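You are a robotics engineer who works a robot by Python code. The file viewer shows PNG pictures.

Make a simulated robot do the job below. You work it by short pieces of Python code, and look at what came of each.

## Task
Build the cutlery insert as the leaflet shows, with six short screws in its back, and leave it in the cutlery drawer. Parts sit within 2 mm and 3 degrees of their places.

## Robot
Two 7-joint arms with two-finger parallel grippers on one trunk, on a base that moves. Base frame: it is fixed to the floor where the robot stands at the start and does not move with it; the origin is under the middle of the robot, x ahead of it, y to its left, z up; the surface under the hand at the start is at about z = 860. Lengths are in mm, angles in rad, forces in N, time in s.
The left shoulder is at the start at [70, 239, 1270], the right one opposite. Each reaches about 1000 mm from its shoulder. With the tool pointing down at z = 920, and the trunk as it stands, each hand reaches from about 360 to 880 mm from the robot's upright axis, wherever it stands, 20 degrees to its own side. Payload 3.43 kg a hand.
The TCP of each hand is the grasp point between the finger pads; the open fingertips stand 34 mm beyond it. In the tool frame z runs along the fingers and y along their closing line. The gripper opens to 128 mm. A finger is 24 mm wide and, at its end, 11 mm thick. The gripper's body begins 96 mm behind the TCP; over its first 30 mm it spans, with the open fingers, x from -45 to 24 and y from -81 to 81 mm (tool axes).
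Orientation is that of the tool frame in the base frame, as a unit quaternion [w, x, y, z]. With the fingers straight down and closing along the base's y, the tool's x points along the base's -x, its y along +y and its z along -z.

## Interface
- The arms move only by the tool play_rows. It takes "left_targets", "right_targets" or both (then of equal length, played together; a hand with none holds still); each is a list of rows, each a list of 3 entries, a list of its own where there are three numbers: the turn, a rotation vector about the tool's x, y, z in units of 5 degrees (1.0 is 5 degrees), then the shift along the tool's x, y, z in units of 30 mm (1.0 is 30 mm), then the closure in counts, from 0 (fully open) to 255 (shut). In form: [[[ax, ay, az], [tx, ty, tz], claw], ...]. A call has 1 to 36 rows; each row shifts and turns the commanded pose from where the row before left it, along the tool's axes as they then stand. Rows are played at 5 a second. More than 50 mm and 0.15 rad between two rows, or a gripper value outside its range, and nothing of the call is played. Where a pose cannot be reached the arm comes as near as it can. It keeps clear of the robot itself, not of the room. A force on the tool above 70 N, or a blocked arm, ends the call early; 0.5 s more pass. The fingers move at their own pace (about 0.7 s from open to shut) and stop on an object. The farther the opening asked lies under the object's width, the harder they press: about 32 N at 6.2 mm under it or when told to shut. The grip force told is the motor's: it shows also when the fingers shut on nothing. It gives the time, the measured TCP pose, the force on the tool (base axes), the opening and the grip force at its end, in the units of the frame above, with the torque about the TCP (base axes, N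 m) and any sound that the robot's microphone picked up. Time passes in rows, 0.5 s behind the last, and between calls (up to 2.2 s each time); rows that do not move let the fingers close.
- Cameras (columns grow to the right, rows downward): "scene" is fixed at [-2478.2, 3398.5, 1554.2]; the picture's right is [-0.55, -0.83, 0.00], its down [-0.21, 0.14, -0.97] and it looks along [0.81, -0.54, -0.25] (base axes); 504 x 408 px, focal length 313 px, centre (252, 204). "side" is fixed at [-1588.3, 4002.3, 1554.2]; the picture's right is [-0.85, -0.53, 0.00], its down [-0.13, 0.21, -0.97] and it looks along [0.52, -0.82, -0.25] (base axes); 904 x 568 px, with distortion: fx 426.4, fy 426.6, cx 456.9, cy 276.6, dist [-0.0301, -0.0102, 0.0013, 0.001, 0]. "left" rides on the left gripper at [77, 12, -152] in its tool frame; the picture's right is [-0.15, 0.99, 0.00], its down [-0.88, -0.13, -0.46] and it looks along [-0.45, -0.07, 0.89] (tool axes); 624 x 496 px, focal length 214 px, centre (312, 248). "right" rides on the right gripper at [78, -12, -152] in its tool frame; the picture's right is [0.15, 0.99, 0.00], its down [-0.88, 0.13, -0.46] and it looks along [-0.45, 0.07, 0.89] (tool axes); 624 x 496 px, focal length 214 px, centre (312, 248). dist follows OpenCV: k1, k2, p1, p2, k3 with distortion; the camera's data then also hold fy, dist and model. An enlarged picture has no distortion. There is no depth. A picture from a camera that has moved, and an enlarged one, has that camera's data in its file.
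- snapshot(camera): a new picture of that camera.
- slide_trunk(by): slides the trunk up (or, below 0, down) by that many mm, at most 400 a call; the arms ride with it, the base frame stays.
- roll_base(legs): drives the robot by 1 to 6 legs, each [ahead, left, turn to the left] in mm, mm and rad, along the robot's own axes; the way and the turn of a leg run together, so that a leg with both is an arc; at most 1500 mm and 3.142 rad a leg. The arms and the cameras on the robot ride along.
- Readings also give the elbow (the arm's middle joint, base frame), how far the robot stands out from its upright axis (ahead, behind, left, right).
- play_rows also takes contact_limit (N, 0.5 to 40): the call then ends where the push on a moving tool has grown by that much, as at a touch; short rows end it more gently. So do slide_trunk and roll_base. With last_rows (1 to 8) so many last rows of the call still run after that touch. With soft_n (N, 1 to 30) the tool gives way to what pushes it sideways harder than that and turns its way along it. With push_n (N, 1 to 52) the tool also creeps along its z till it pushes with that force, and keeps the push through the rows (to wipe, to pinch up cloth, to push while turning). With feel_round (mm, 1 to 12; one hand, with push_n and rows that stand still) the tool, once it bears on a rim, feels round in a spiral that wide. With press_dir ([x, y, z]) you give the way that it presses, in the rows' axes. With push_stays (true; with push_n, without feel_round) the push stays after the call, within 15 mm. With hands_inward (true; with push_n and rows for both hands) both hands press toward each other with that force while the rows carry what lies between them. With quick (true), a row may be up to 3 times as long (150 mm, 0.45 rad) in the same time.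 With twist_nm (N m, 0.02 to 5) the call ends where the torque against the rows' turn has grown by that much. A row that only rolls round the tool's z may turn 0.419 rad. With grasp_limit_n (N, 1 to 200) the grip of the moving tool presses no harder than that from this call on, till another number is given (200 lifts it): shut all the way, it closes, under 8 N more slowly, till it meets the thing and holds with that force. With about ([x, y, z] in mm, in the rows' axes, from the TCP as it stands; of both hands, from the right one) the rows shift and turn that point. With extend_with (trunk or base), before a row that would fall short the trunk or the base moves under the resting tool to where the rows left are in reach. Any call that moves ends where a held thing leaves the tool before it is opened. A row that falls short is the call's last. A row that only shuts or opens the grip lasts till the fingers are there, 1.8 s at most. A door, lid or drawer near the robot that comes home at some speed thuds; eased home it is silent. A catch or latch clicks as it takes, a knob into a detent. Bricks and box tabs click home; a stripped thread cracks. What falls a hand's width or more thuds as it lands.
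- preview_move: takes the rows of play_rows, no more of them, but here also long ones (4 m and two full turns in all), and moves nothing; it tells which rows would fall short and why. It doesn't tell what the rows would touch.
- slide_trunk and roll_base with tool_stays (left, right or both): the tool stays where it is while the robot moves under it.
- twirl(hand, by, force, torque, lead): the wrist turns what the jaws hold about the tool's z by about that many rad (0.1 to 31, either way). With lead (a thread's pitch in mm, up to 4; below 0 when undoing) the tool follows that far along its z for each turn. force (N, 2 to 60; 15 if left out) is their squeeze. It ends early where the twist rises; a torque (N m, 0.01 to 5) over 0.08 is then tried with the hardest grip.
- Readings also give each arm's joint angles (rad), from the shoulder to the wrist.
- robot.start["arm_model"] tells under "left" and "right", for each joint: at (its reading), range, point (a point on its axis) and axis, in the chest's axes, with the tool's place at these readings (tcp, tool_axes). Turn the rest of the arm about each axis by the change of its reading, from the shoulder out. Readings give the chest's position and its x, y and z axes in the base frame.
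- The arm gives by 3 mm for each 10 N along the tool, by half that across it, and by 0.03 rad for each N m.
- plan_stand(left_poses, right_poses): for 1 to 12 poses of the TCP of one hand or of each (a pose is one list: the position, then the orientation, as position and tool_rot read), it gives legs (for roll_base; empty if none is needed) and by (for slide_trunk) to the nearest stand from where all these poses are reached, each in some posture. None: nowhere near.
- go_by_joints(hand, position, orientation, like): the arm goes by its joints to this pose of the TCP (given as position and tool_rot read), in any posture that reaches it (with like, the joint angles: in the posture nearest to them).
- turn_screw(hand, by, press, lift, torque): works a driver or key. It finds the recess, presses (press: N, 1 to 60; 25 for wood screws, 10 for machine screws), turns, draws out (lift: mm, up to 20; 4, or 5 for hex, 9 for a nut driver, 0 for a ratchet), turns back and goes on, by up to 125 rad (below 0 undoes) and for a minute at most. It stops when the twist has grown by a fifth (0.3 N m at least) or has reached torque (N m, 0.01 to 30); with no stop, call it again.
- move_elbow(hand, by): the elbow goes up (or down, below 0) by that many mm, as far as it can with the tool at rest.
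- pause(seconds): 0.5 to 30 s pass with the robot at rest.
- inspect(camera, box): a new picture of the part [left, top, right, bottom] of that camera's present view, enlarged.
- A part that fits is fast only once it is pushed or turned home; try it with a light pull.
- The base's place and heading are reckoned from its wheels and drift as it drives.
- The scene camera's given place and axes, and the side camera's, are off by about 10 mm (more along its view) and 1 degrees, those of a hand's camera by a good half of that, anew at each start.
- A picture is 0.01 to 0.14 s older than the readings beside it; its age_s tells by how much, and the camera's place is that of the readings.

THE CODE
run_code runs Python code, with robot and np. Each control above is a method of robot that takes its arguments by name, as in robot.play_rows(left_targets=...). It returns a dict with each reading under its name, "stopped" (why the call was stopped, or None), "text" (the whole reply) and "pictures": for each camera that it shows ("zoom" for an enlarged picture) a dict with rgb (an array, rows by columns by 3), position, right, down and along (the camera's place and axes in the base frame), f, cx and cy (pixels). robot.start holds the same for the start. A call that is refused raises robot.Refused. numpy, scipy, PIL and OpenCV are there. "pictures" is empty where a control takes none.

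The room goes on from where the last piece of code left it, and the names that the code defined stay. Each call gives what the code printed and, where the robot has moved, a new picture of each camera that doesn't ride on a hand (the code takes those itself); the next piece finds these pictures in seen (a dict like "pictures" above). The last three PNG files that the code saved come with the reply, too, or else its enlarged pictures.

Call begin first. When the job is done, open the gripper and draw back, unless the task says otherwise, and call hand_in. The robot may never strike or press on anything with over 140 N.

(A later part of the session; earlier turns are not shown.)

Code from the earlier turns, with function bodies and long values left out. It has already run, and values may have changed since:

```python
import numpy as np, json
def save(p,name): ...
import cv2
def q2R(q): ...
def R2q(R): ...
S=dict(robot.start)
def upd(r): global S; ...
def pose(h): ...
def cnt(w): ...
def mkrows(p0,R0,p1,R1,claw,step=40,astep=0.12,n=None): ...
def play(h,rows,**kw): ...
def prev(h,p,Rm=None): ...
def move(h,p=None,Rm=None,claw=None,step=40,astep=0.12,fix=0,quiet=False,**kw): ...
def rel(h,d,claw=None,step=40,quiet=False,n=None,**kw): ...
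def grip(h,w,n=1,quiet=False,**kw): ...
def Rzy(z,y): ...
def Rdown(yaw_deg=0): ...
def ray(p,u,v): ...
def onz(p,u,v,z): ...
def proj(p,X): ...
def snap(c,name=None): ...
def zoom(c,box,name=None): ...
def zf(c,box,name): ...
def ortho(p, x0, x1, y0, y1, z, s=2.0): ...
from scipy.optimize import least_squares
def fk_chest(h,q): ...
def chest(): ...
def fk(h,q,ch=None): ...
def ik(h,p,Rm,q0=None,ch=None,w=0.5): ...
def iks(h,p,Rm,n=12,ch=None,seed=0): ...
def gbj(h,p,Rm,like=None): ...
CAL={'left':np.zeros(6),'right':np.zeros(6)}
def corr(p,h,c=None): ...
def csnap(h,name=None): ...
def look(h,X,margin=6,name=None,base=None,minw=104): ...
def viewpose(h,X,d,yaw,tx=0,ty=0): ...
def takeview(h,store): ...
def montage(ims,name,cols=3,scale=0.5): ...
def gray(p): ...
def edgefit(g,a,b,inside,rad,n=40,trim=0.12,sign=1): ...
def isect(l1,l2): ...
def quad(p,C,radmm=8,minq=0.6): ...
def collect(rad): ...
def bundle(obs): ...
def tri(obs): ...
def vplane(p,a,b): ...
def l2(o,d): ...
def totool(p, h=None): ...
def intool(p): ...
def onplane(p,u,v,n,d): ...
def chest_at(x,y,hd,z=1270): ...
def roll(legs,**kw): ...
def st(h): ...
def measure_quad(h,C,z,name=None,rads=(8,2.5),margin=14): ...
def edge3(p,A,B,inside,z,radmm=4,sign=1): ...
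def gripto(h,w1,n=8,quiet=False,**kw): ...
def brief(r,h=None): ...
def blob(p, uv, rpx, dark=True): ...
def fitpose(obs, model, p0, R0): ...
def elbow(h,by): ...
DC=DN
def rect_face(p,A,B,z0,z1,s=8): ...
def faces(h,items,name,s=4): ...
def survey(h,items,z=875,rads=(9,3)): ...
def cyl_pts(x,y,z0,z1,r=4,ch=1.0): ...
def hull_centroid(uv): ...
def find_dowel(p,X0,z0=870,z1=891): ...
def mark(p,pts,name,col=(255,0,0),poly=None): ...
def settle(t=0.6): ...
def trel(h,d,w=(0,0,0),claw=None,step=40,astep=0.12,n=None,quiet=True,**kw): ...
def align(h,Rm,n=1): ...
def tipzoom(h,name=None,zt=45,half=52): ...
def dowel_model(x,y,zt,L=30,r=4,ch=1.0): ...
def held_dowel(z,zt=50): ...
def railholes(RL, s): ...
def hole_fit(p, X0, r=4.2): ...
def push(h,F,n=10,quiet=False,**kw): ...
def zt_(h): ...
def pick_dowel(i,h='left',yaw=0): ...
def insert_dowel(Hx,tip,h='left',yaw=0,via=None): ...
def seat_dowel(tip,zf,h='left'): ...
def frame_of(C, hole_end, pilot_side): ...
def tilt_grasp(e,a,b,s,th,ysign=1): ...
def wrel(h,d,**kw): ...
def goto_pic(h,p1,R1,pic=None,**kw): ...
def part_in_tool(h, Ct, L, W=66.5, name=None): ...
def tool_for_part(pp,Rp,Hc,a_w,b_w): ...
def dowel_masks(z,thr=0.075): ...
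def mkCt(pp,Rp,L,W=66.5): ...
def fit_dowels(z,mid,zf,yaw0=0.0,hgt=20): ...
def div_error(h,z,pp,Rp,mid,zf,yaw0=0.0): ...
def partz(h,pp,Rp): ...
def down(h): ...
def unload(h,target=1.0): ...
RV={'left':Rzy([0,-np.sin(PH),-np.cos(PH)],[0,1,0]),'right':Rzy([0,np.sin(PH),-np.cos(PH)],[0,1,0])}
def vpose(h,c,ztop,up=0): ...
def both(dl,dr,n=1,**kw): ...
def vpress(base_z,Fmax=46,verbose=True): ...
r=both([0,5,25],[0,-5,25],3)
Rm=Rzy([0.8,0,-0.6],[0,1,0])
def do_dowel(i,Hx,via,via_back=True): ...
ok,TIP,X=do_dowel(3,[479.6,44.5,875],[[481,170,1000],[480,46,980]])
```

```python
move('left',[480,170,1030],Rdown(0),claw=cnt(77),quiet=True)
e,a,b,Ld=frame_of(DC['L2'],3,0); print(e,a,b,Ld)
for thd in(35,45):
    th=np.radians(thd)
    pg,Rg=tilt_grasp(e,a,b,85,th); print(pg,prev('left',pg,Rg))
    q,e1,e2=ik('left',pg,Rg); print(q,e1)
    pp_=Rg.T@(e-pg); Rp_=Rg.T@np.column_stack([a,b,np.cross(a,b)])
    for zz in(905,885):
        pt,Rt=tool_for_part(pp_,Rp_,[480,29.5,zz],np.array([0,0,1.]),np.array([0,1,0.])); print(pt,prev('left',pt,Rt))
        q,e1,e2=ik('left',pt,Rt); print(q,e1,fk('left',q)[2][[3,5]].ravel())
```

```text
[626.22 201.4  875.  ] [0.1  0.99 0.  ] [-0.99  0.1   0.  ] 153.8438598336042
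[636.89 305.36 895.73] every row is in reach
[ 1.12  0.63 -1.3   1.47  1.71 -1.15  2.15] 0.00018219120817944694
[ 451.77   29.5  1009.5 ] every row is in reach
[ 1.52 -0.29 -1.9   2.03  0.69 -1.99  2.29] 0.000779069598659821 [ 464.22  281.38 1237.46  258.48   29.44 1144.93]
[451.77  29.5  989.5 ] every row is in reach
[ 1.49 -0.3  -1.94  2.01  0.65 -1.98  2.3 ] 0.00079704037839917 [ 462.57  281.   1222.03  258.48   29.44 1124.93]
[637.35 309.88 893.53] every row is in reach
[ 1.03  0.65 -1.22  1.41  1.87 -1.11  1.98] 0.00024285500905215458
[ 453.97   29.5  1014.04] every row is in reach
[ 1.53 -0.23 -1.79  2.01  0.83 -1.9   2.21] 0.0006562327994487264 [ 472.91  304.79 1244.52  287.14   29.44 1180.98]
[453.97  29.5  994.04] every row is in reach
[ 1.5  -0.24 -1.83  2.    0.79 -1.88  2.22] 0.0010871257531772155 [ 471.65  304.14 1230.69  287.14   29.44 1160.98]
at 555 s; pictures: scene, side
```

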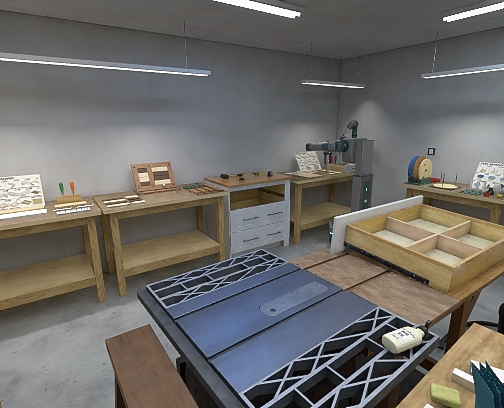

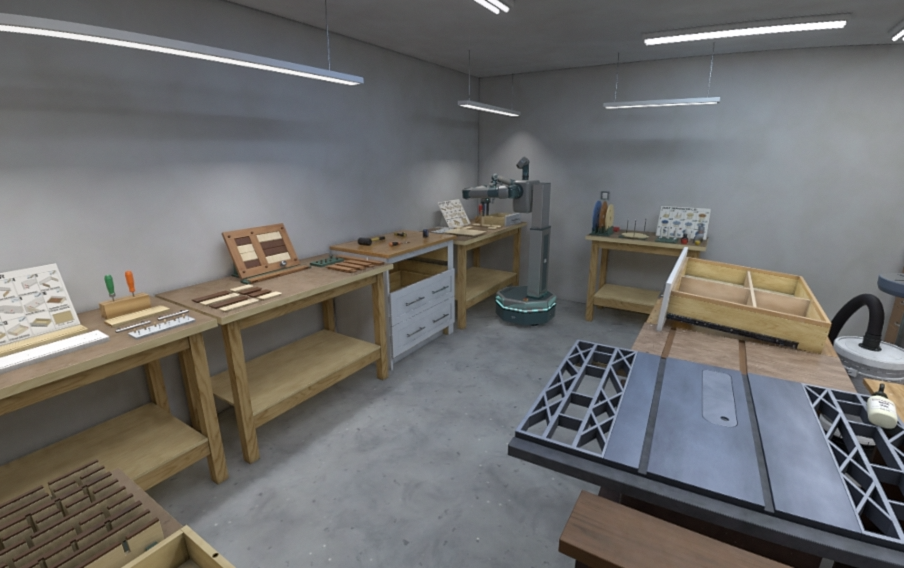

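```python
def pick_div(h,key,he,ps,L,s,thd,w0=77,ysign=1):
    th=np.radians(thd); e,a,b,Ld=frame_of(DC[key],he,ps); pg,Rg=tilt_grasp(e,a,b,s,th,ysign)
    move(h,pg+[0,0,100],Rg,claw=cnt(90),quiet=True); move(h,pg+[0,0,35],Rg,fix=1,quiet=True); st(h); settle()
    C,zr,ok=measure_quad(h,DC[key],875,'b.png',rads=(7,2.5)); print((C-DC[key]).ravel(),ok)
    assert all(ok)
    e,a,b,Ld=frame_of(C,he,ps); pg,Rg=tilt_grasp(e,a,b,s,th,ysign)
    goto_pic(h,pg+[0,0,18],Rg,zr,step=10,claw=cnt(w0)); settle()
    C,zr,ok=measure_quad(h,C,875,rads=(4,2.5))
    if all(ok): e,a,b,Ld=frame_of(C,he,ps); pg,Rg=tilt_grasp(e,a,b,s,th,ysign)
    goto_pic(h,pg+[0,0,15],Rg,zr,step=10)
    r=wrel(h,[0,0,-20],step=1,contact_limit=3,quiet=False)
    assert abs(zt_(h)-pg[2])<4
    wrel(h,[0,0,1.0]); gripto(h,65,6,quiet=True); gripto(h,50,2); settle()
    p0,R0=totool(csnap(h)); b=np.cross([0,0,1],a)
    Cw=np.array([e-b*33.25,e+b*33.25,e+b*33.25+a*L,e-b*33.25+a*L]); Ct=(Cw-p0)@R0
    print('expected end',(Ct[0]+Ct[1])/2,R0.T@a,R0.T@b)
    wrel(h,[0,0,50],step=10); settle()
    return Ct
Ct0=pick_div('left','L2',3,0,154,98,42)
Ct,pp,Rp=part_in_tool('left',Ct0,154,name='a.png')
```

```text
q [1.089, 0.677, -1.208, 1.487, 1.817, -1.166, 2.08] elbow [382.6, 682.8, 1118.0] out [723.0, 299.0, 568.0, 678.0]
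[ 1.18  0.89  0.   -0.1   2.06  0.    0.62  2.1   0.    1.6   0.61  0.  ] [True, True, True, True]
t=566.9 stop=stopped in row 19 (left hand): the force on the tool changed by as much as was asked; the 
 left p=[639.1, 319.9, 893.4] z=[-0.063, -0.666, -0.743] y=[-0.996, 0.093, 0.001] F=[-0.1, -0.3, 1.6] T=[-0.04, 0.07, 0.02] w=77.1 g=0.0
t=571.0 stop=None
 left p=[638.6, 320.5, 895.1] z=[-0.064, -0.664, -0.745] y=[-0.996, 0.094, 0.002] F=[-0.6, -0.3, -1.0] T=[0.01, -0.01, -0.04] w=65.5 g=31.4
 extra {'left_mean force': [-0.46, -0.13, 0.25], 'right_mean force': [-0.07, 0.11, 0.01]}
expected end [76.53  1.84 95.56] [-0.75 -0.   -0.67] [-0.01  1.   -0.  ]
 in tool: end [75.79  0.7  91.96] a [-0.7494, -0.0129, -0.662] b [-0.016, 0.9999, -0.0013] res 0.15 4
at 574 s; pictures: scene, side, b.png, a.png
```

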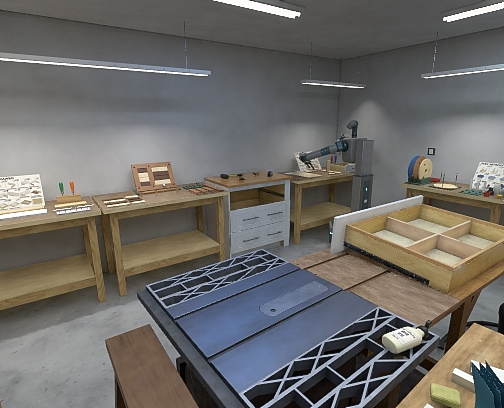

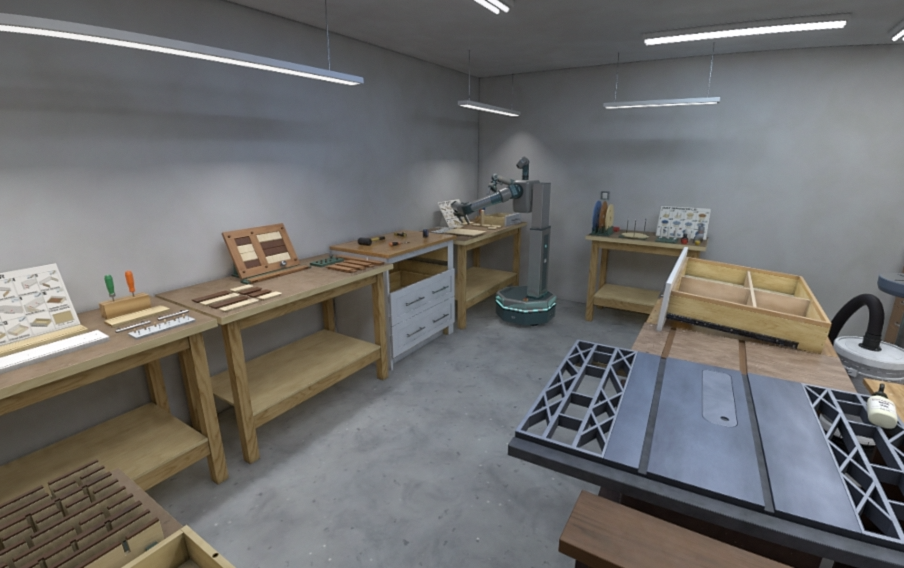

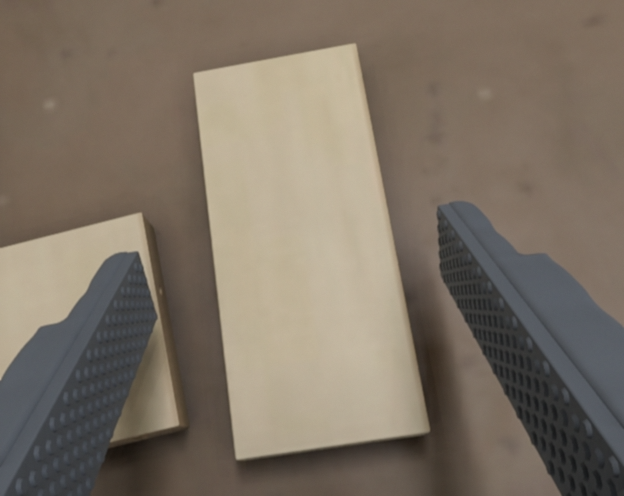

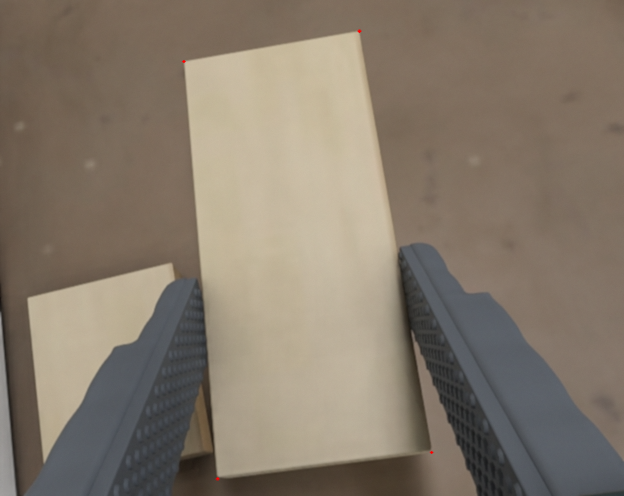

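```python
CAL['left'][2]+=2.5
Ct,pp,Rp=part_in_tool('left',Ct,154)
UP=np.array([0,0,1.])
def div_hover(h,pp,Rp,mid,zf,bw,gap=12):
    return tool_for_part(pp,Rp,np.r_[mid,zf+20+gap],UP,np.array(bw,float)/np.linalg.norm(bw))
pt,Rt=div_hover('left',pp,Rp,[480,29.5],875,[0.01,1,0]); print(pt)
wrel('left',[0,0,90],step=30)
print(prev('left',pt+[40,200,70],Rt))
move('left',pt+[40,200,70],Rt,step=30,astep=0.1); st('left')
move('left',pt+[0,60,30],Rt,step=25,quiet=True); move('left',pt,Rt,step=10); st('left'); settle()
def div_look(h,mid,zf,name='a.png'): return look(h,[[mid[0],mid[1]-38,zf],[mid[0],mid[1]+38,zf],[mid[0],mid[1],zf+50]],8,name)
zl=div_look('left',[480,29.5],875)
m,P,t,Rw=div_error('left',zl,pp,Rp,[480,29.5],875); print(proj(intool(zl),Ct[:2]))
```

```text
in tool: end [74.65  0.53 94.28] a [-0.7497, -0.0132, -0.6617] b [-0.0158, 0.9999, -0.002] res 0.12 4
[ 451.22   30.62 1025.35]
every row is in reach
t=580.1 stop=None
 left p=[492.3, 227.8, 1096.4] z=[0.748, -0.011, -0.664] y=[-0.004, 1.0, -0.021] F=[-0.2, -0.6, -0.7] T=[0.03, 0.01, 0.01] w=65.5 g=31.1
  q [1.826, 0.23, -1.852, 2.482, 0.883, -1.778, 2.276] elbow [475.8, 508.3, 1362.4] out [649.0, 299.0, 389.0, 679.0]
t=583.7 stop=None
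 left p=[453.8, 29.6, 1024.3] z=[0.754, -0.008, -0.657] y=[-0.0, 1.0, -0.013] F=[-0.1, -0.7, -1.5] T=[-0.01, 0.0, 0.03] w=65.5 g=30.8
  q [1.749, -0.318, -1.943, 2.04, 0.935, -1.747, 2.433] elbow [455.9, 276.9, 1331.1] out [649.0, 299.0, 312.0, 680.0]
 dowels [484.87  15.91 484.88  46.9 ] sp 30.99 part [484.12  29.31 907.9 ] err [0.76 2.09] yaw dowels -0.03 part -0.48 a [-0.009, 0.0, 1.0]
[[132.66 321.48]
 [521.74 253.93]]
at 584 s; pictures: scene, side, a.png
```

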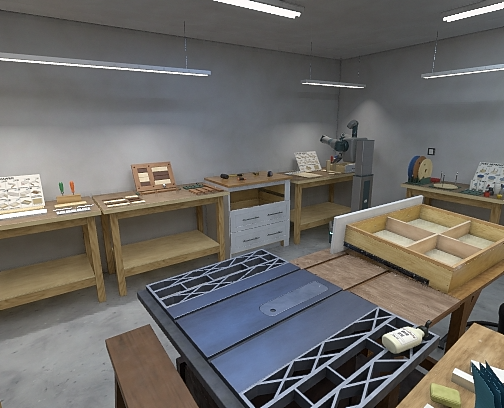

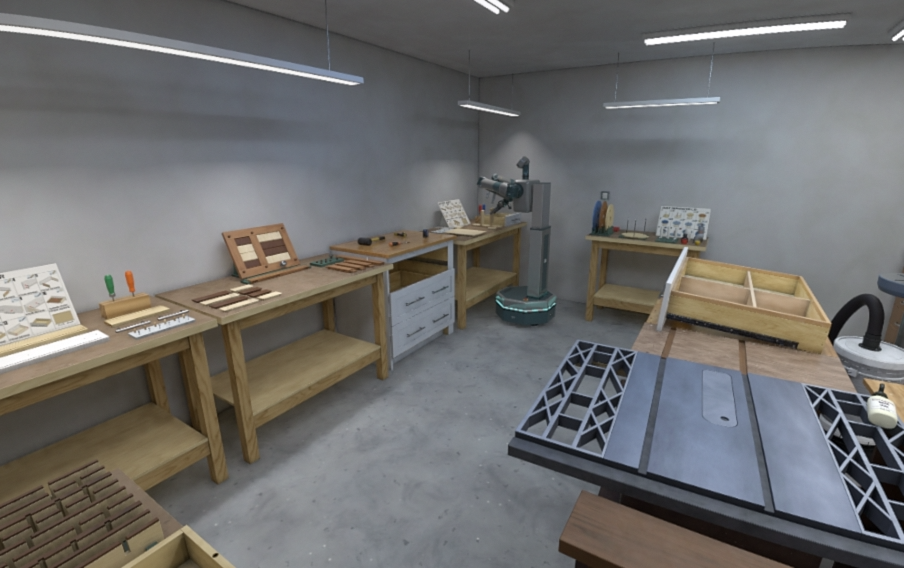

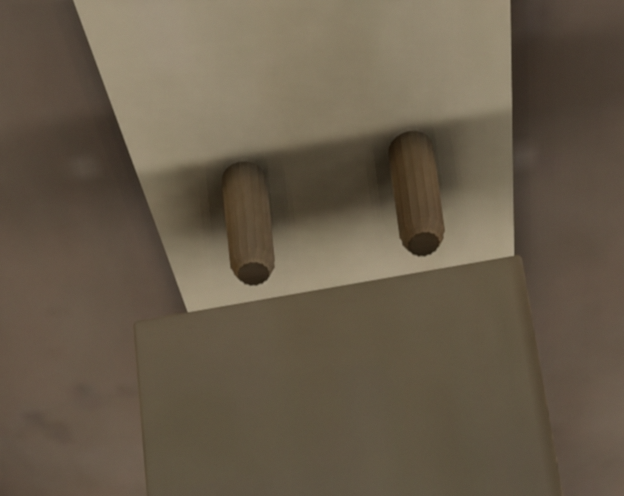

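```python
eA=edge3(zl,[450,-2,875],np.array([505,-2,875]),[480,30,875],875); eB=edge3(zl,[450,65,875],np.array([505,65,875]),[480,30,875],875); print(eA,eB,np.cross(eA[1],eB[0]-eA[0])[2])
Ro=Rzy([0,0.72,-0.69],[1,0,0]); print(prev('right',[493,-190,1030],Ro))
```

```text
(array([474.62,  -1.63, 875.  ]), array([ 1., -0.,  0.]), np.float64(1.0)) (array([477.96,  65.59, 875.  ]), array([ 1., -0., -0.]), np.float64(0.85)) 67.21956334925542
every row is in reach
at 584 s; pictures: scene, side
```

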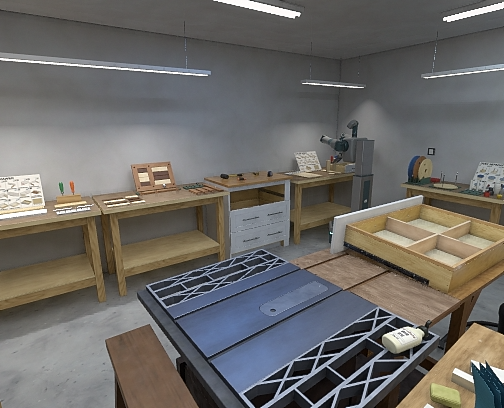

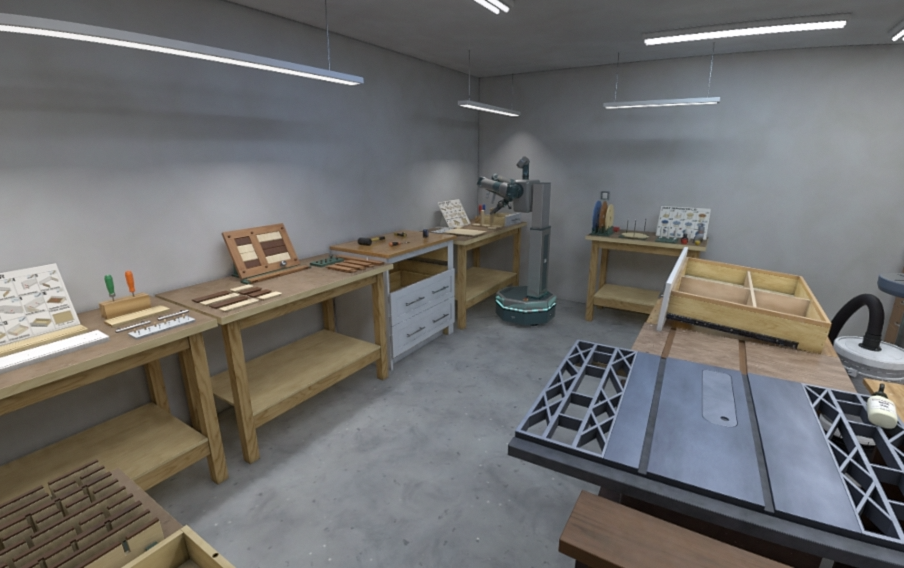

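```python
move('right',[530,-140,1130],Rzy([0,0.5,-0.86],[0.8,0.6,0]),quiet=True); st('right')
if S['stands out'][3]<690:
    move('right',[495,-155,1030],Ro,quiet=True); st('right')
settle()
zo=look('right',[[481,0,875],[481,47,895],[481,0,930]],8,'b.png')
```

```text
q [1.449, 1.206, -1.234, 1.868, -1.141, 1.463, -1.471] elbow [247.4, -427.9, 1260.8] out [611.0, 299.0, 312.0, 710.0]
at 587 s; pictures: scene, side, b.png
```

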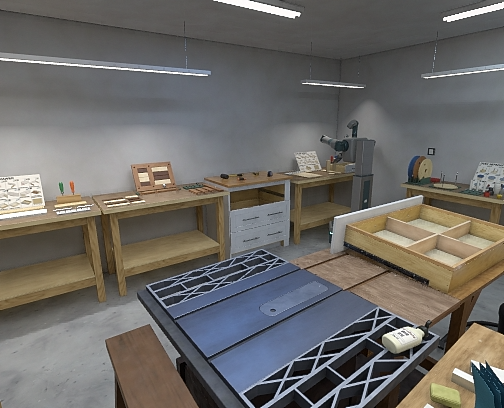

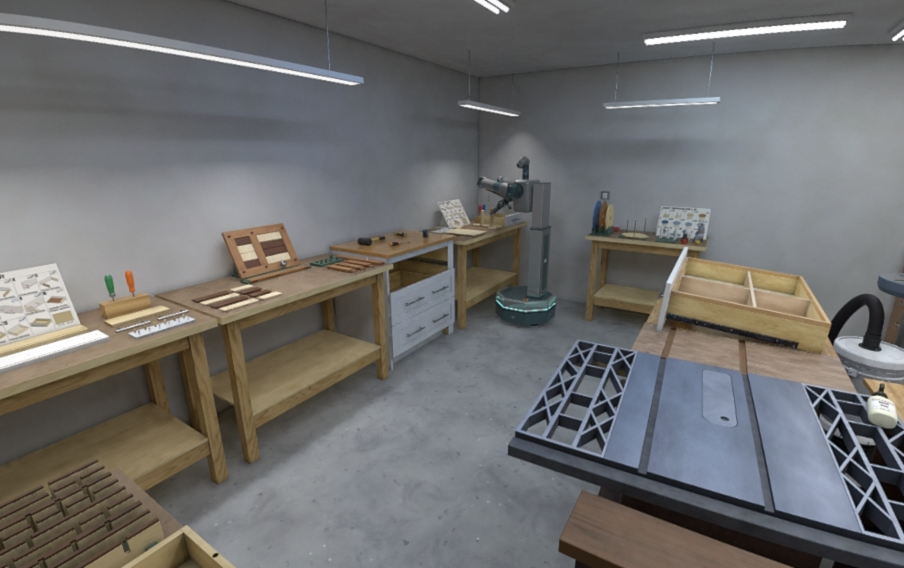

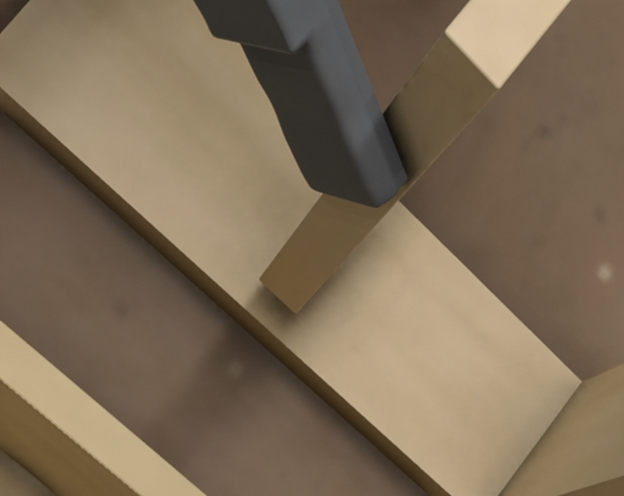

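```python
f1=[onz(zo,581,380,875),onz(zo,497,496,875)]; print(f1)
er=edge3(zo,[440,-2,875],np.array([560,-2,875]),[480,30,875],875); print(er)
for yy in(er[0][1],er[0][1]-2.1): print(onplane(zo,259,280,[0,1,0],yy),onplane(zo,295,314,[0,1,0],yy))
print(zo['position'])
```

```text
[array([583.47,  62.64, 875.  ]), array([583.5 ,   7.62, 875.  ])]
(array([497.55,  -3.29, 875.  ]), array([ 1.  , -0.01,  0.  ]), np.float64(1.0))
[473.95  -3.29 902.26] [488.76  -3.29 901.42]
[473.95  -5.39 907.47] [488.57  -5.39 906.63]
[ 474.01 -163.58 1299.22]
at 587 s; pictures: none, as the robot has not moved
```

```python
p0,R0=totool(zl); goto_pic('left',p0+[-1.1,2.0,-5],Rt,zl,step=2); settle()
zl=div_look('left',[483,31],875); m,P,t,Rw=div_error('left',zl,pp,Rp,[484,31.4],875)
zo=look('right',[[481,0,875],[481,47,895],[481,0,930]],8,'b.png')
eA=edge3(zl,[450,-2,875],np.array([495,-2,875]),[480,30,875],875); eB=edge3(zl,[450,65,875],np.array([495,65,875]),[480,30,875],875); wd=np.cross(eA[1],eB[0]-eA[0])[2]
o=zl['position']; print(wd,(o+(np.r_[m,885]-o)*66.5/wd)-P)
```

```text
dowels [480.21  44.44 479.83  44.51] sp 0.39 part [479.89  29.66 900.74] err [ 0.14 14.81] yaw dowels 79.85 part -0.52 a [0.002, -0.005, 1.0]
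66.58466743055223 [ -0.1   14.81 -15.52]
at 589 s; pictures: scene, side, a.png, b.png
```

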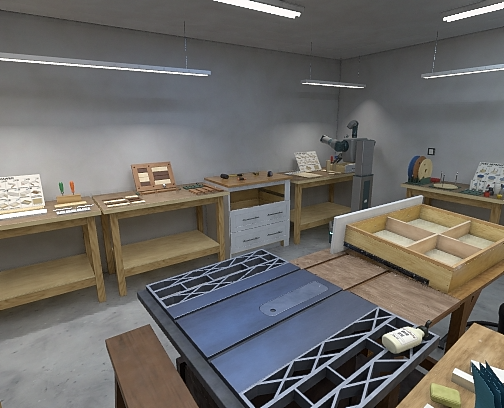

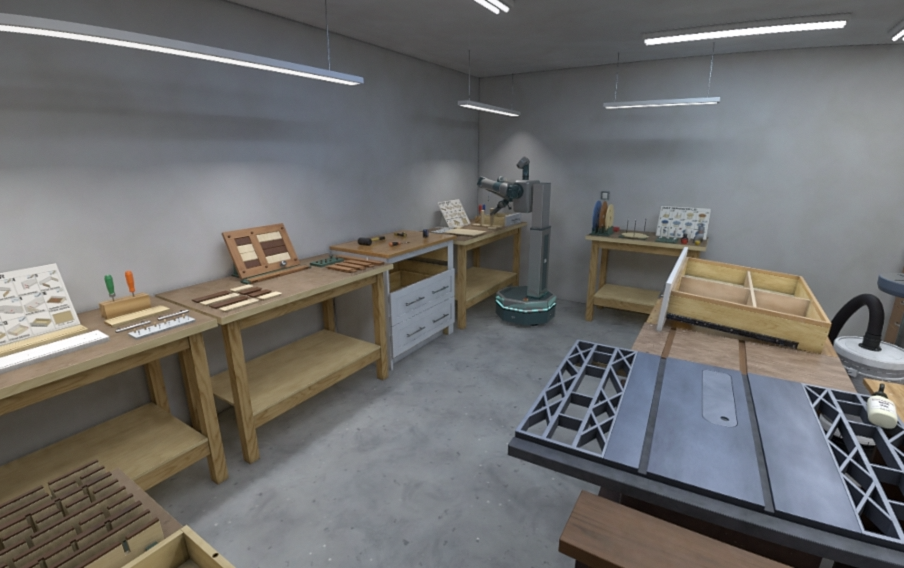

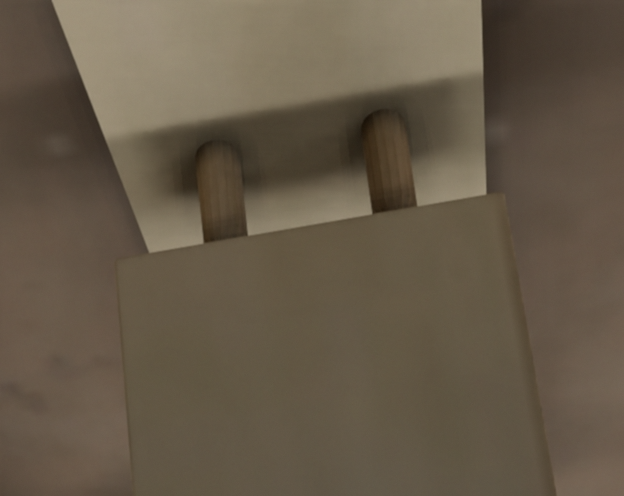

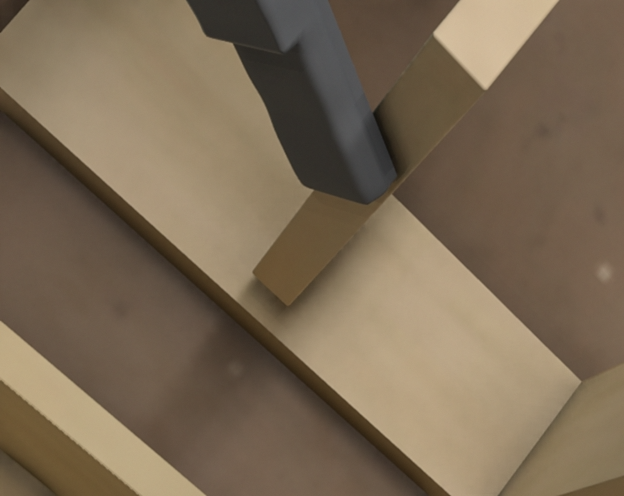

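```python
print('rail mid y',(eA[0][1]+eB[0][1])/2,'feet',onz(zl,218,140,875)+[4,0,0],onz(zl,384,109,875)+[4,0,0],'part',P)
print(onplane(zo,252,273,[0,1,0],-3.3),onplane(zo,288,307,[0,1,0],-3.3))
```

```text
rail mid y 29.839151393539225 feet [481.72  15.65 875.  ] [481.87  45.47 875.  ] part [479.89  29.66 900.74]
[471.15  -3.3  902.89] [485.86  -3.3  902.07]
at 589 s; pictures: none, as the robot has not moved
```

```python
def feet(z,mid,zf,yaw0=0.):
    # near rim of each dowel's foot, and each dowel's axis in the picture
    f=cv2.GaussianBlur(dowel_masks(z),(0,0),1.2); out=[]
    for s in(-1,1):
        X0=np.r_[np.array(mid[:2])+s*15.3*np.array([-np.sin(yaw0),np.cos(yaw0)]),zf]
        c0=proj(z,X0+[0,0,4]); sub=f[int(c0[1])-50:int(c0[1])+20,int(c0[0])-60:int(c0[0])+60]; bg=np.percentile(sub,30); hi=np.percentile(sub,92)
        m=cv2.morphologyEx((f>(bg+hi)/2).astype(np.uint8),cv2.MORPH_OPEN,np.ones((5,5)))
        n,lab=cv2.connectedComponents(m); ys,xs=np.nonzero(m); j=np.argmin((xs-c0[0])**2+(ys-c0[1])**2); mm=lab==lab[ys[j],xs[j]]
        ys,xs=np.nonzero(mm); top=ys.min(); sel=(ys>=top+20)&(ys<top+50); u=xs[sel].mean()+.5; v=ys[sel].mean()+.5
        def g(x):
            ring=proj(z,cyl_pts(x[0],x[1],zf,zf+1)[:32]); A=proj(z,[x[0],x[1],zf]);B=proj(z,[x[0],x[1],zf+10])
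            return [ring[:,1].min()-top,A[0]+(B[0]-A[0])*(v-A[1])/(B[1]-A[1])-u]
        out.append(least_squares(g,X0[:2],diff_step=1e-4).x)
    return np.array(out)
def div_err2(h,mid,zf,pp,Rp,name='a.png'):
    z=div_look(h,mid,zf,name); D=feet(z,mid,zf); p0,R0=totool(z); P=p0+R0@(pp-7.5*Rp[:,2]); Rw=R0@Rp
    x0=mid[0]; y0=mid[1]
    eA=edge3(z,[x0-28,y0-33.2,zf],np.array([x0+8,y0-33.2,zf]),[x0,y0,zf],zf); eB=edge3(z,[x0-28,y0+33.2,zf],np.array([x0+8,y0+33.2,zf]),[x0,y0,zf],zf); wd=np.cross(eA[1],eB[0]-eA[0])[2]
    o=z['position']; m=np.r_[D.mean(0),zf]; sp=np.linalg.norm(D[1]-D[0]); k=0.5*(66.5/wd+30.6/sp)
    e1=m-P; e2=o+(m-o)*k-P
    print(' wd',round(wd,2),'sp',round(sp,2),'err plane',e1,'scaled',e2,'railmid',round((eA[0][1]+eB[0][1])/2-P[1],2),'yaw',np.degrees(np.arctan2(eA[1][1]+eB[1][1],2)).round(2),np.degrees(np.arctan2(-Rw[0,1],Rw[1,1])).round(2),'a',np.round(Rw[:,0],3).tolist())
    return e2,z
wrel('left',[1.4,0.3,-1]); settle()
e2,zl=div_err2('left',[481.5,30.3],875,pp,Rp)
zo=look('right',[[481,0,875],[481,47,895],[481,0,930]],8,'b.png')
```

```text
wd 66.65 sp 31.15 err plane [  1.38  -1.37 -25.59] scaled [ -0.51  -1.25 -23.76] railmid -0.2 yaw -0.04 -0.46 a [-0.0, -0.004, 1.0]
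at 590 s; pictures: scene, side, a.png, b.png
```

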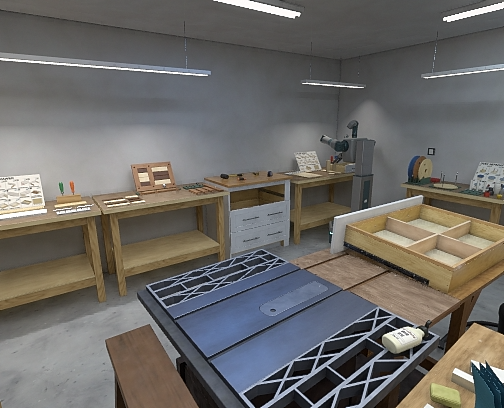

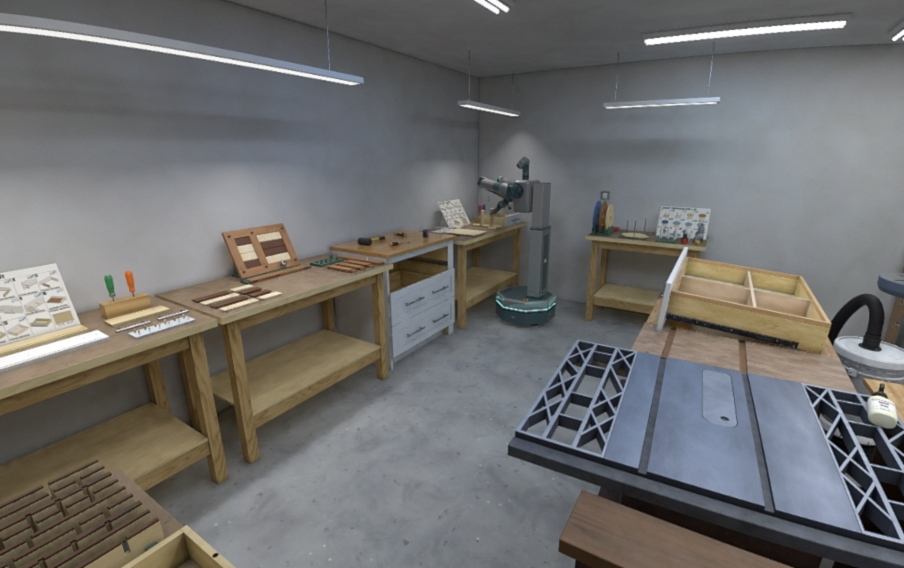

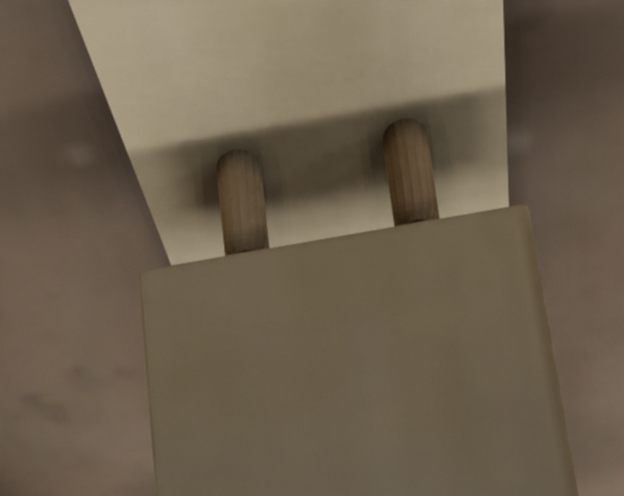

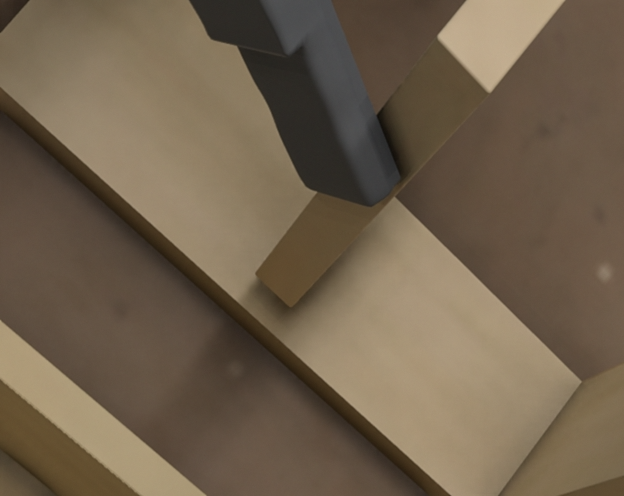

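```python
wrel('left',[0.7,-0.1,-2],step=1.5)
r=wrel('left',[0,0,-14],step=0.7,contact_limit=4,quiet=False); settle(); print(partz('left',pp,Rp))
for F in(10,16):
    r=push('left',F,8,press_dir=down('left')); print(partz('left',pp,Rp))
zl=div_look('left',[481.5,30.3],875)
```

```text
t=593.8 stop=stopped in row 12 (left hand): the force on the tool changed by as much as was asked; the 
 left p=[453.8, 31.3, 1009.9] z=[0.751, -0.001, -0.66] y=[-0.004, 1.0, -0.006] F=[0.8, 0.7, -0.2] T=[0.11, -0.07, 0.02] w=65.5 g=31.2
[480.17  29.55 892.57]
t=596.3 stop=None
 left p=[452.3, 31.3, 1008.4] z=[0.751, -0.008, -0.66] y=[0.005, 1.0, -0.006] F=[1.5, 2.3, 8.3] T=[0.24, -0.09, 0.06] w=65.5 g=31.1
 extra {'left_mean force': [0.28, 1.8, 7.05], 'right_mean force': [-0.11, 0.18, -0.01]}
[481.3   30.85 890.09]
t=598.1 stop=None
 left p=[452.1, 31.0, 1007.6] z=[0.754, -0.009, -0.657] y=[0.007, 1.0, -0.006] F=[1.0, 2.6, 14.2] T=[0.32, -0.16, 0.07] w=65.5 g=31.0
 extra {'left_mean force': [0.29, 2.3, 12.5], 'right_mean force': [-0.05, -0.07, -0.02]}
[481.63  30.6  889.43]
at 598 s; pictures: scene, side, a.png
```

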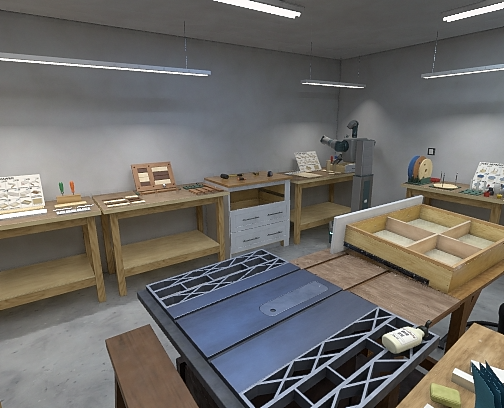

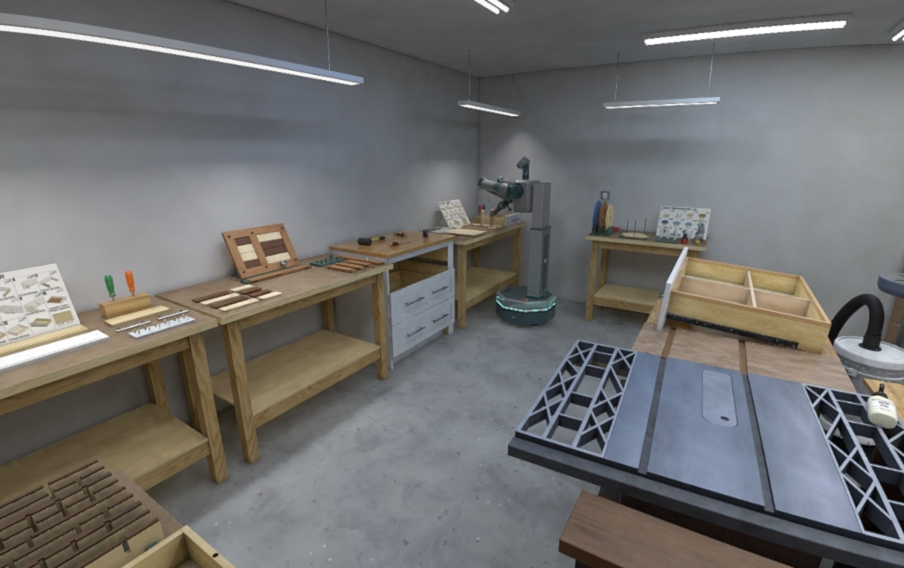

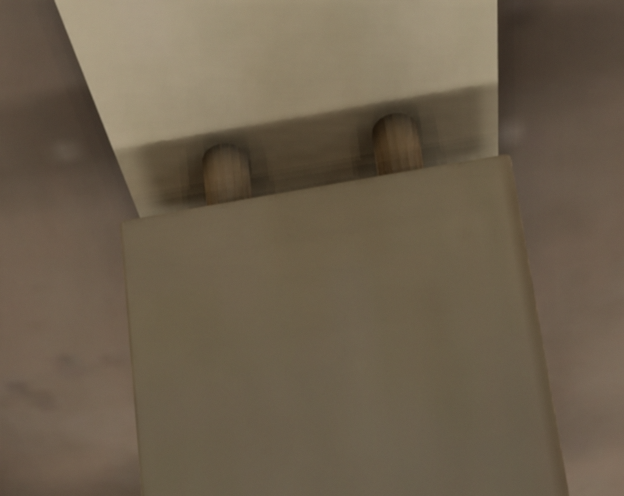

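```python
for F in(22,29):
    r=push('left',F,8,press_dir=down('left'),quiet=True); print(r['left_force'],partz('left',pp,Rp))
zb=partz('left',pp,Rp)[2]
print(unload('left')); gripto('left',90,4,quiet=True)
trel('left',[0,0,-50],step=20)
ztop=zb+154; c=np.array([480,30.])
move('left',[440,70,1130],Rzy([0.2,-0.2,-0.95],[0,1,0]),quiet=True)
def v_setup(c,ztop):
    move('left',vpose('left',c,ztop,25),RV['left'],claw=cnt(60),fix=1,quiet=True); st('left'); settle()
    out={}
    Cq=np.array([[c[0]-7.5,c[1]-33.25,ztop],[c[0]+7.5,c[1]-33.25,ztop],[c[0]+7.5,c[1]+33.25,ztop],[c[0]-7.5,c[1]+33.25,ztop]])
    z=look('left',Cq,14); mark(z,Cq,'a.png'); out['left']=z
    gripto('left',0,2,quiet=True)
    move('right',vpose('right',c+[0,-70],ztop,50),RV['right'],claw=cnt(60),fix=1,quiet=True); st('right'); settle()
    z=look('right',Cq,14); mark(z,Cq,'b.png'); out['right']=z
    return out,Cq
zz,Cq=v_setup(c,ztop)
```

```text
[2.6, 2.4, 20.5] [482.47  31.69 888.11]
[2.6, 1.8, 27.7] [484.76  30.91 888.39]
[1.2, -0.7, 0.1]
  q [1.534, 0.223, -1.403, 1.934, 1.524, -1.267, 1.71] elbow [487.2, 501.1, 1260.6] out [611.0, 299.0, 367.0, 710.0]
  q [1.388, 1.159, -1.14, 2.122, -1.232, 1.442, -2.168] elbow [260.7, -421.5, 1250.9] out [568.0, 299.0, 366.0, 702.0]
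at 616 s; pictures: scene, side, a.png, b.png
```

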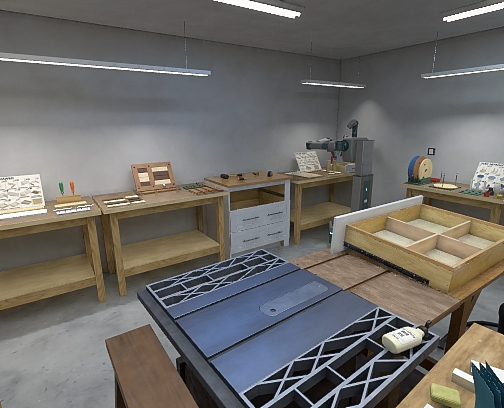

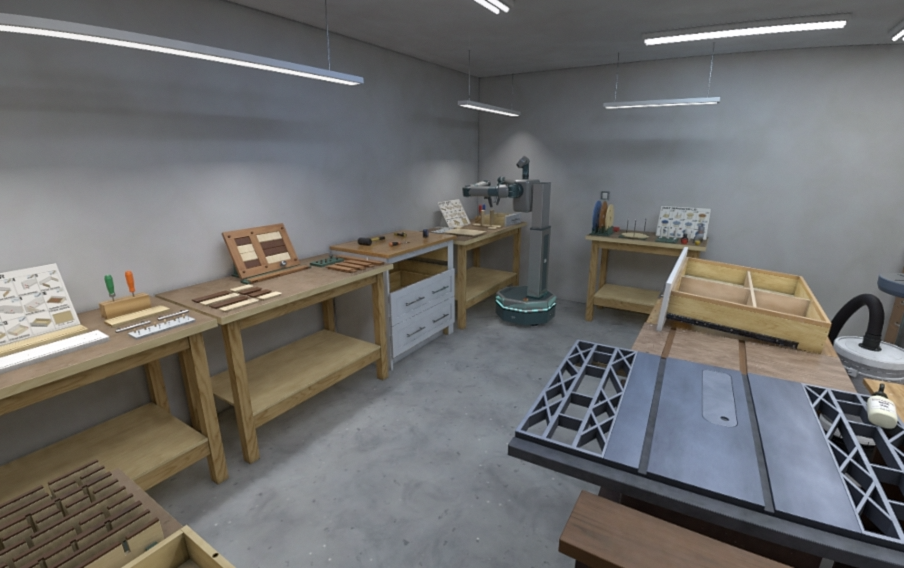

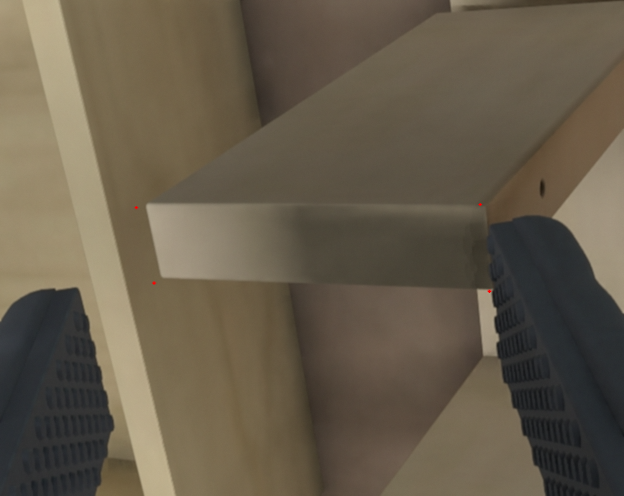

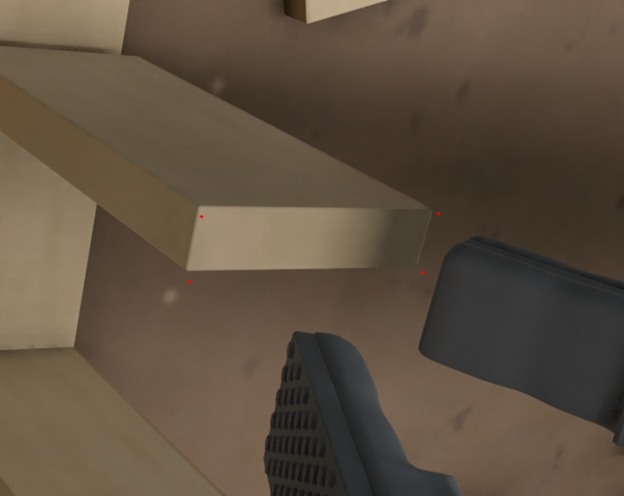

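```python
def v_go(cl,cr,ztop,base_z,Fmax=49):
    gripto('right',0,2,quiet=True)
    move('left',vpose('left',np.array(cl)+[0,-1],ztop,6),RV['left'],quiet=True,fix=1)
    move('right',vpose('right',np.array(cr)+[0,-15],ztop,12),RV['right'],quiet=True)
    move('right',vpose('right',np.array(cr)+[0,0],ztop,6),RV['right'],contact_limit=4,quiet=True,fix=1)
    for h in('left','right'): wrel(h,[0,0,-14],step=1,contact_limit=3,quiet=False)
    return vpress(base_z,Fmax)
def v_off():
    for i in range(3):
        both([0,0,7],[0,0,7],3)
    r=both([0,4,22],[0,-4,22],3); brief(r)
log=v_go([480,30.5],[478.5,30],ztop-1,875+154)
```

```text
t=624.8 stop=stopped in row 12 (left hand): the force on the tool changed by as much as was asked; the 
 left p=[480.2, 58.4, 1074.2] z=[-0.0, -0.453, -0.891] y=[0.002, 0.891, -0.453] F=[0.9, -0.5, 1.0] T=[-0.03, -0.03, 0.01] w=0.0 g=24.8
t=627.7 stop=stopped in row 12 (right hand): the force on the tool changed by as much as was asked; the
 right p=[478.3, -1.3, 1074.4] z=[-0.002, 0.455, -0.89] y=[-0.001, 0.89, 0.455] F=[-0.4, 0.1, 0.8] T=[-0.01, 0.07, 0.0] w=0.1 g=24.9
  L [0.1 0.2 0. ] R [-0.4  0.1  0.8] gap [10.4 10.1]
  L [ 0.2 -0.6  5.5] R [ 0.5 -1.5  6.7] gap [10.4 10.1]
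  L [ 0.6 -0.2 13.4] R [-0.3 -1.4 13. ] gap [ 9.2 10.1]
  L [-0.6 -1.5 16. ] R [ 1.5  0.8 18.1] gap [9.1 8.9]
  L [-0.5 -0.6 21.1] R [-0.2 -0.1 22.1] gap [6.2 7.3]
  L [-0.1  0.9 23.8] R [ 0.3 -0.6 20.8] gap [5.8 6.8]
  L [ 0.5  2.3 25.4] R [-0.3 -2.5 23.5] gap [6.7 5.8]
  L [ 1.   1.6 25.8] R [-1.5 -4.  28.1] gap [5.4 5.1]
  L [ 2.6  0.5 26.3] R [-1.9 -1.  29.6] gap [4.4 3.5]
  L [ 2.2 -1.7 27.5] R [-1.8  0.5 29.7] gap [4.  3.1]
  L [ 0.5  0.5 31.7] R [-0.7 -1.2 30.7] gap [3.5 3.8]
  L [ 0.6 -0.5 33.4] R [-1.5 -1.9 34.3] gap [2.9 0.8]
  L [ 0.6  0.2 35.2] R [-0.5 -0.9 37. ] gap [1.9 1.2]
  L [ 1.7  1.6 36.7] R [-1.2 -1.8 36.1] gap [1.4 0.7]
  L [ 1.3  1.3 37.5] R [-0.8 -3.9 39.2] gap [-0.6  0.8]
  L [ 0.6  0.5 40.3] R [ 1.9 -2.  39.1] gap [-0.5 -0.1]
  L [ 1.5  1.4 41.6] R [-1.7 -1.5 41.8] gap [-1.2 -1.4]
  L [ 1.3  1.6 45.8] R [ 0.5 -3.8 44.4] gap [-1.2 -3.1]
  L [ 1.8  3.6 48. ] R [ 0.4 -3.7 46.4] gap [-1.3 -3.2]
at 643 s; pictures: scene, side
```

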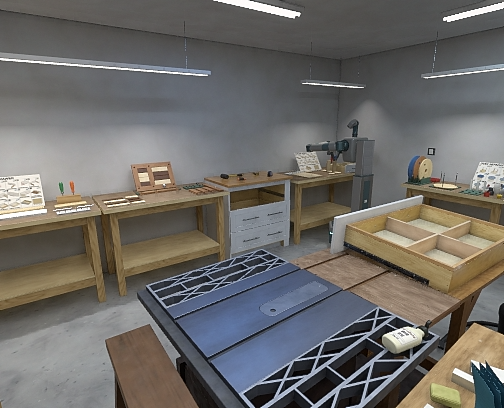

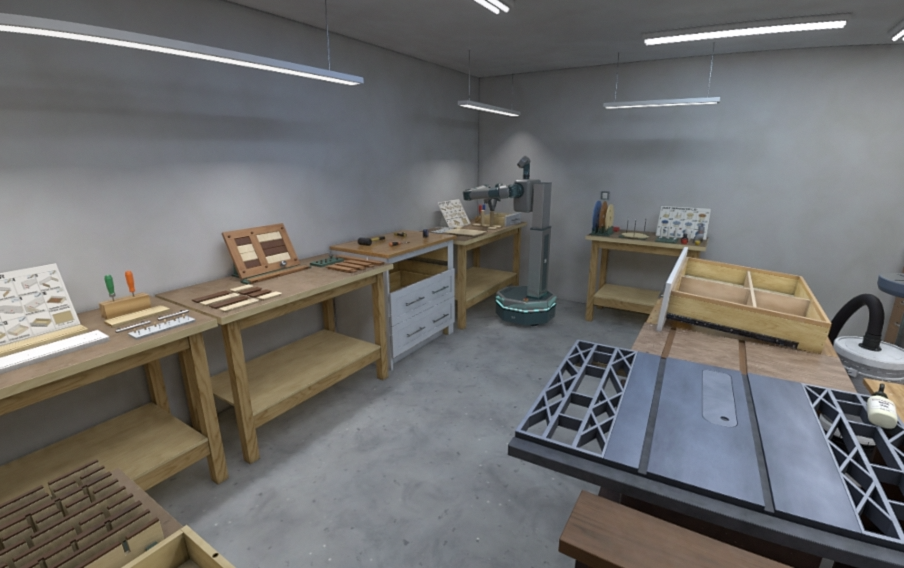

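```python
v_off()
move('right',[560,-90,1180],Rdown(0),claw=0,quiet=True); st('right')
move('left',[520,200,1120],Rzy([0,-0.5,-0.85],[0.7,0.7,0]),claw=0,quiet=True)
Rm=Rzy([0,-0.8,-0.6],[1,0,0])
move('left',[530,200,965],Rm); st('left'); settle()
zl=look('left',[[460,63,860],[610,63,860],[540,63,900]],8,'a.png'); P=csnap('left','b.png')
```

```text
t=647.6 stop=None
 left p=[478.6, 62.8, 1081.0] z=[0.001, -0.453, -0.892] y=[0.002, 0.892, -0.453] F=[-0.2, -0.3, 0.0] T=[0.03, 0.01, 0.02] w=0.0 g=26.1
 right p=[478.8, -6.3, 1084.4] z=[-0.002, 0.455, -0.89] y=[0.0, 0.89, 0.455] F=[-0.5, -0.2, 0.0] T=[0.02, 0.02, 0.0] w=0.1 g=24.9
  q [1.703, 0.869, -1.367, 1.864, -1.401, 1.833, -2.121] elbow [360.4, -347.3, 1324.5] out [622.0, 299.0, 369.0, 626.0]
t=653.5 stop=None
 left p=[530.2, 204.9, 964.2] z=[0.004, -0.801, -0.598] y=[1.0, 0.005, 0.001] F=[-0.2, -0.2, 0.0] T=[0.01, -0.03, -0.02] w=127.7 g=0.1
  q [1.026, 0.707, -1.286, 1.948, 1.602, -0.798, -0.569] elbow [363.3, 694.4, 1096.3] out [621.0, 299.0, 570.0, 624.0]
at 654 s; pictures: scene, side, a.png, b.png
```

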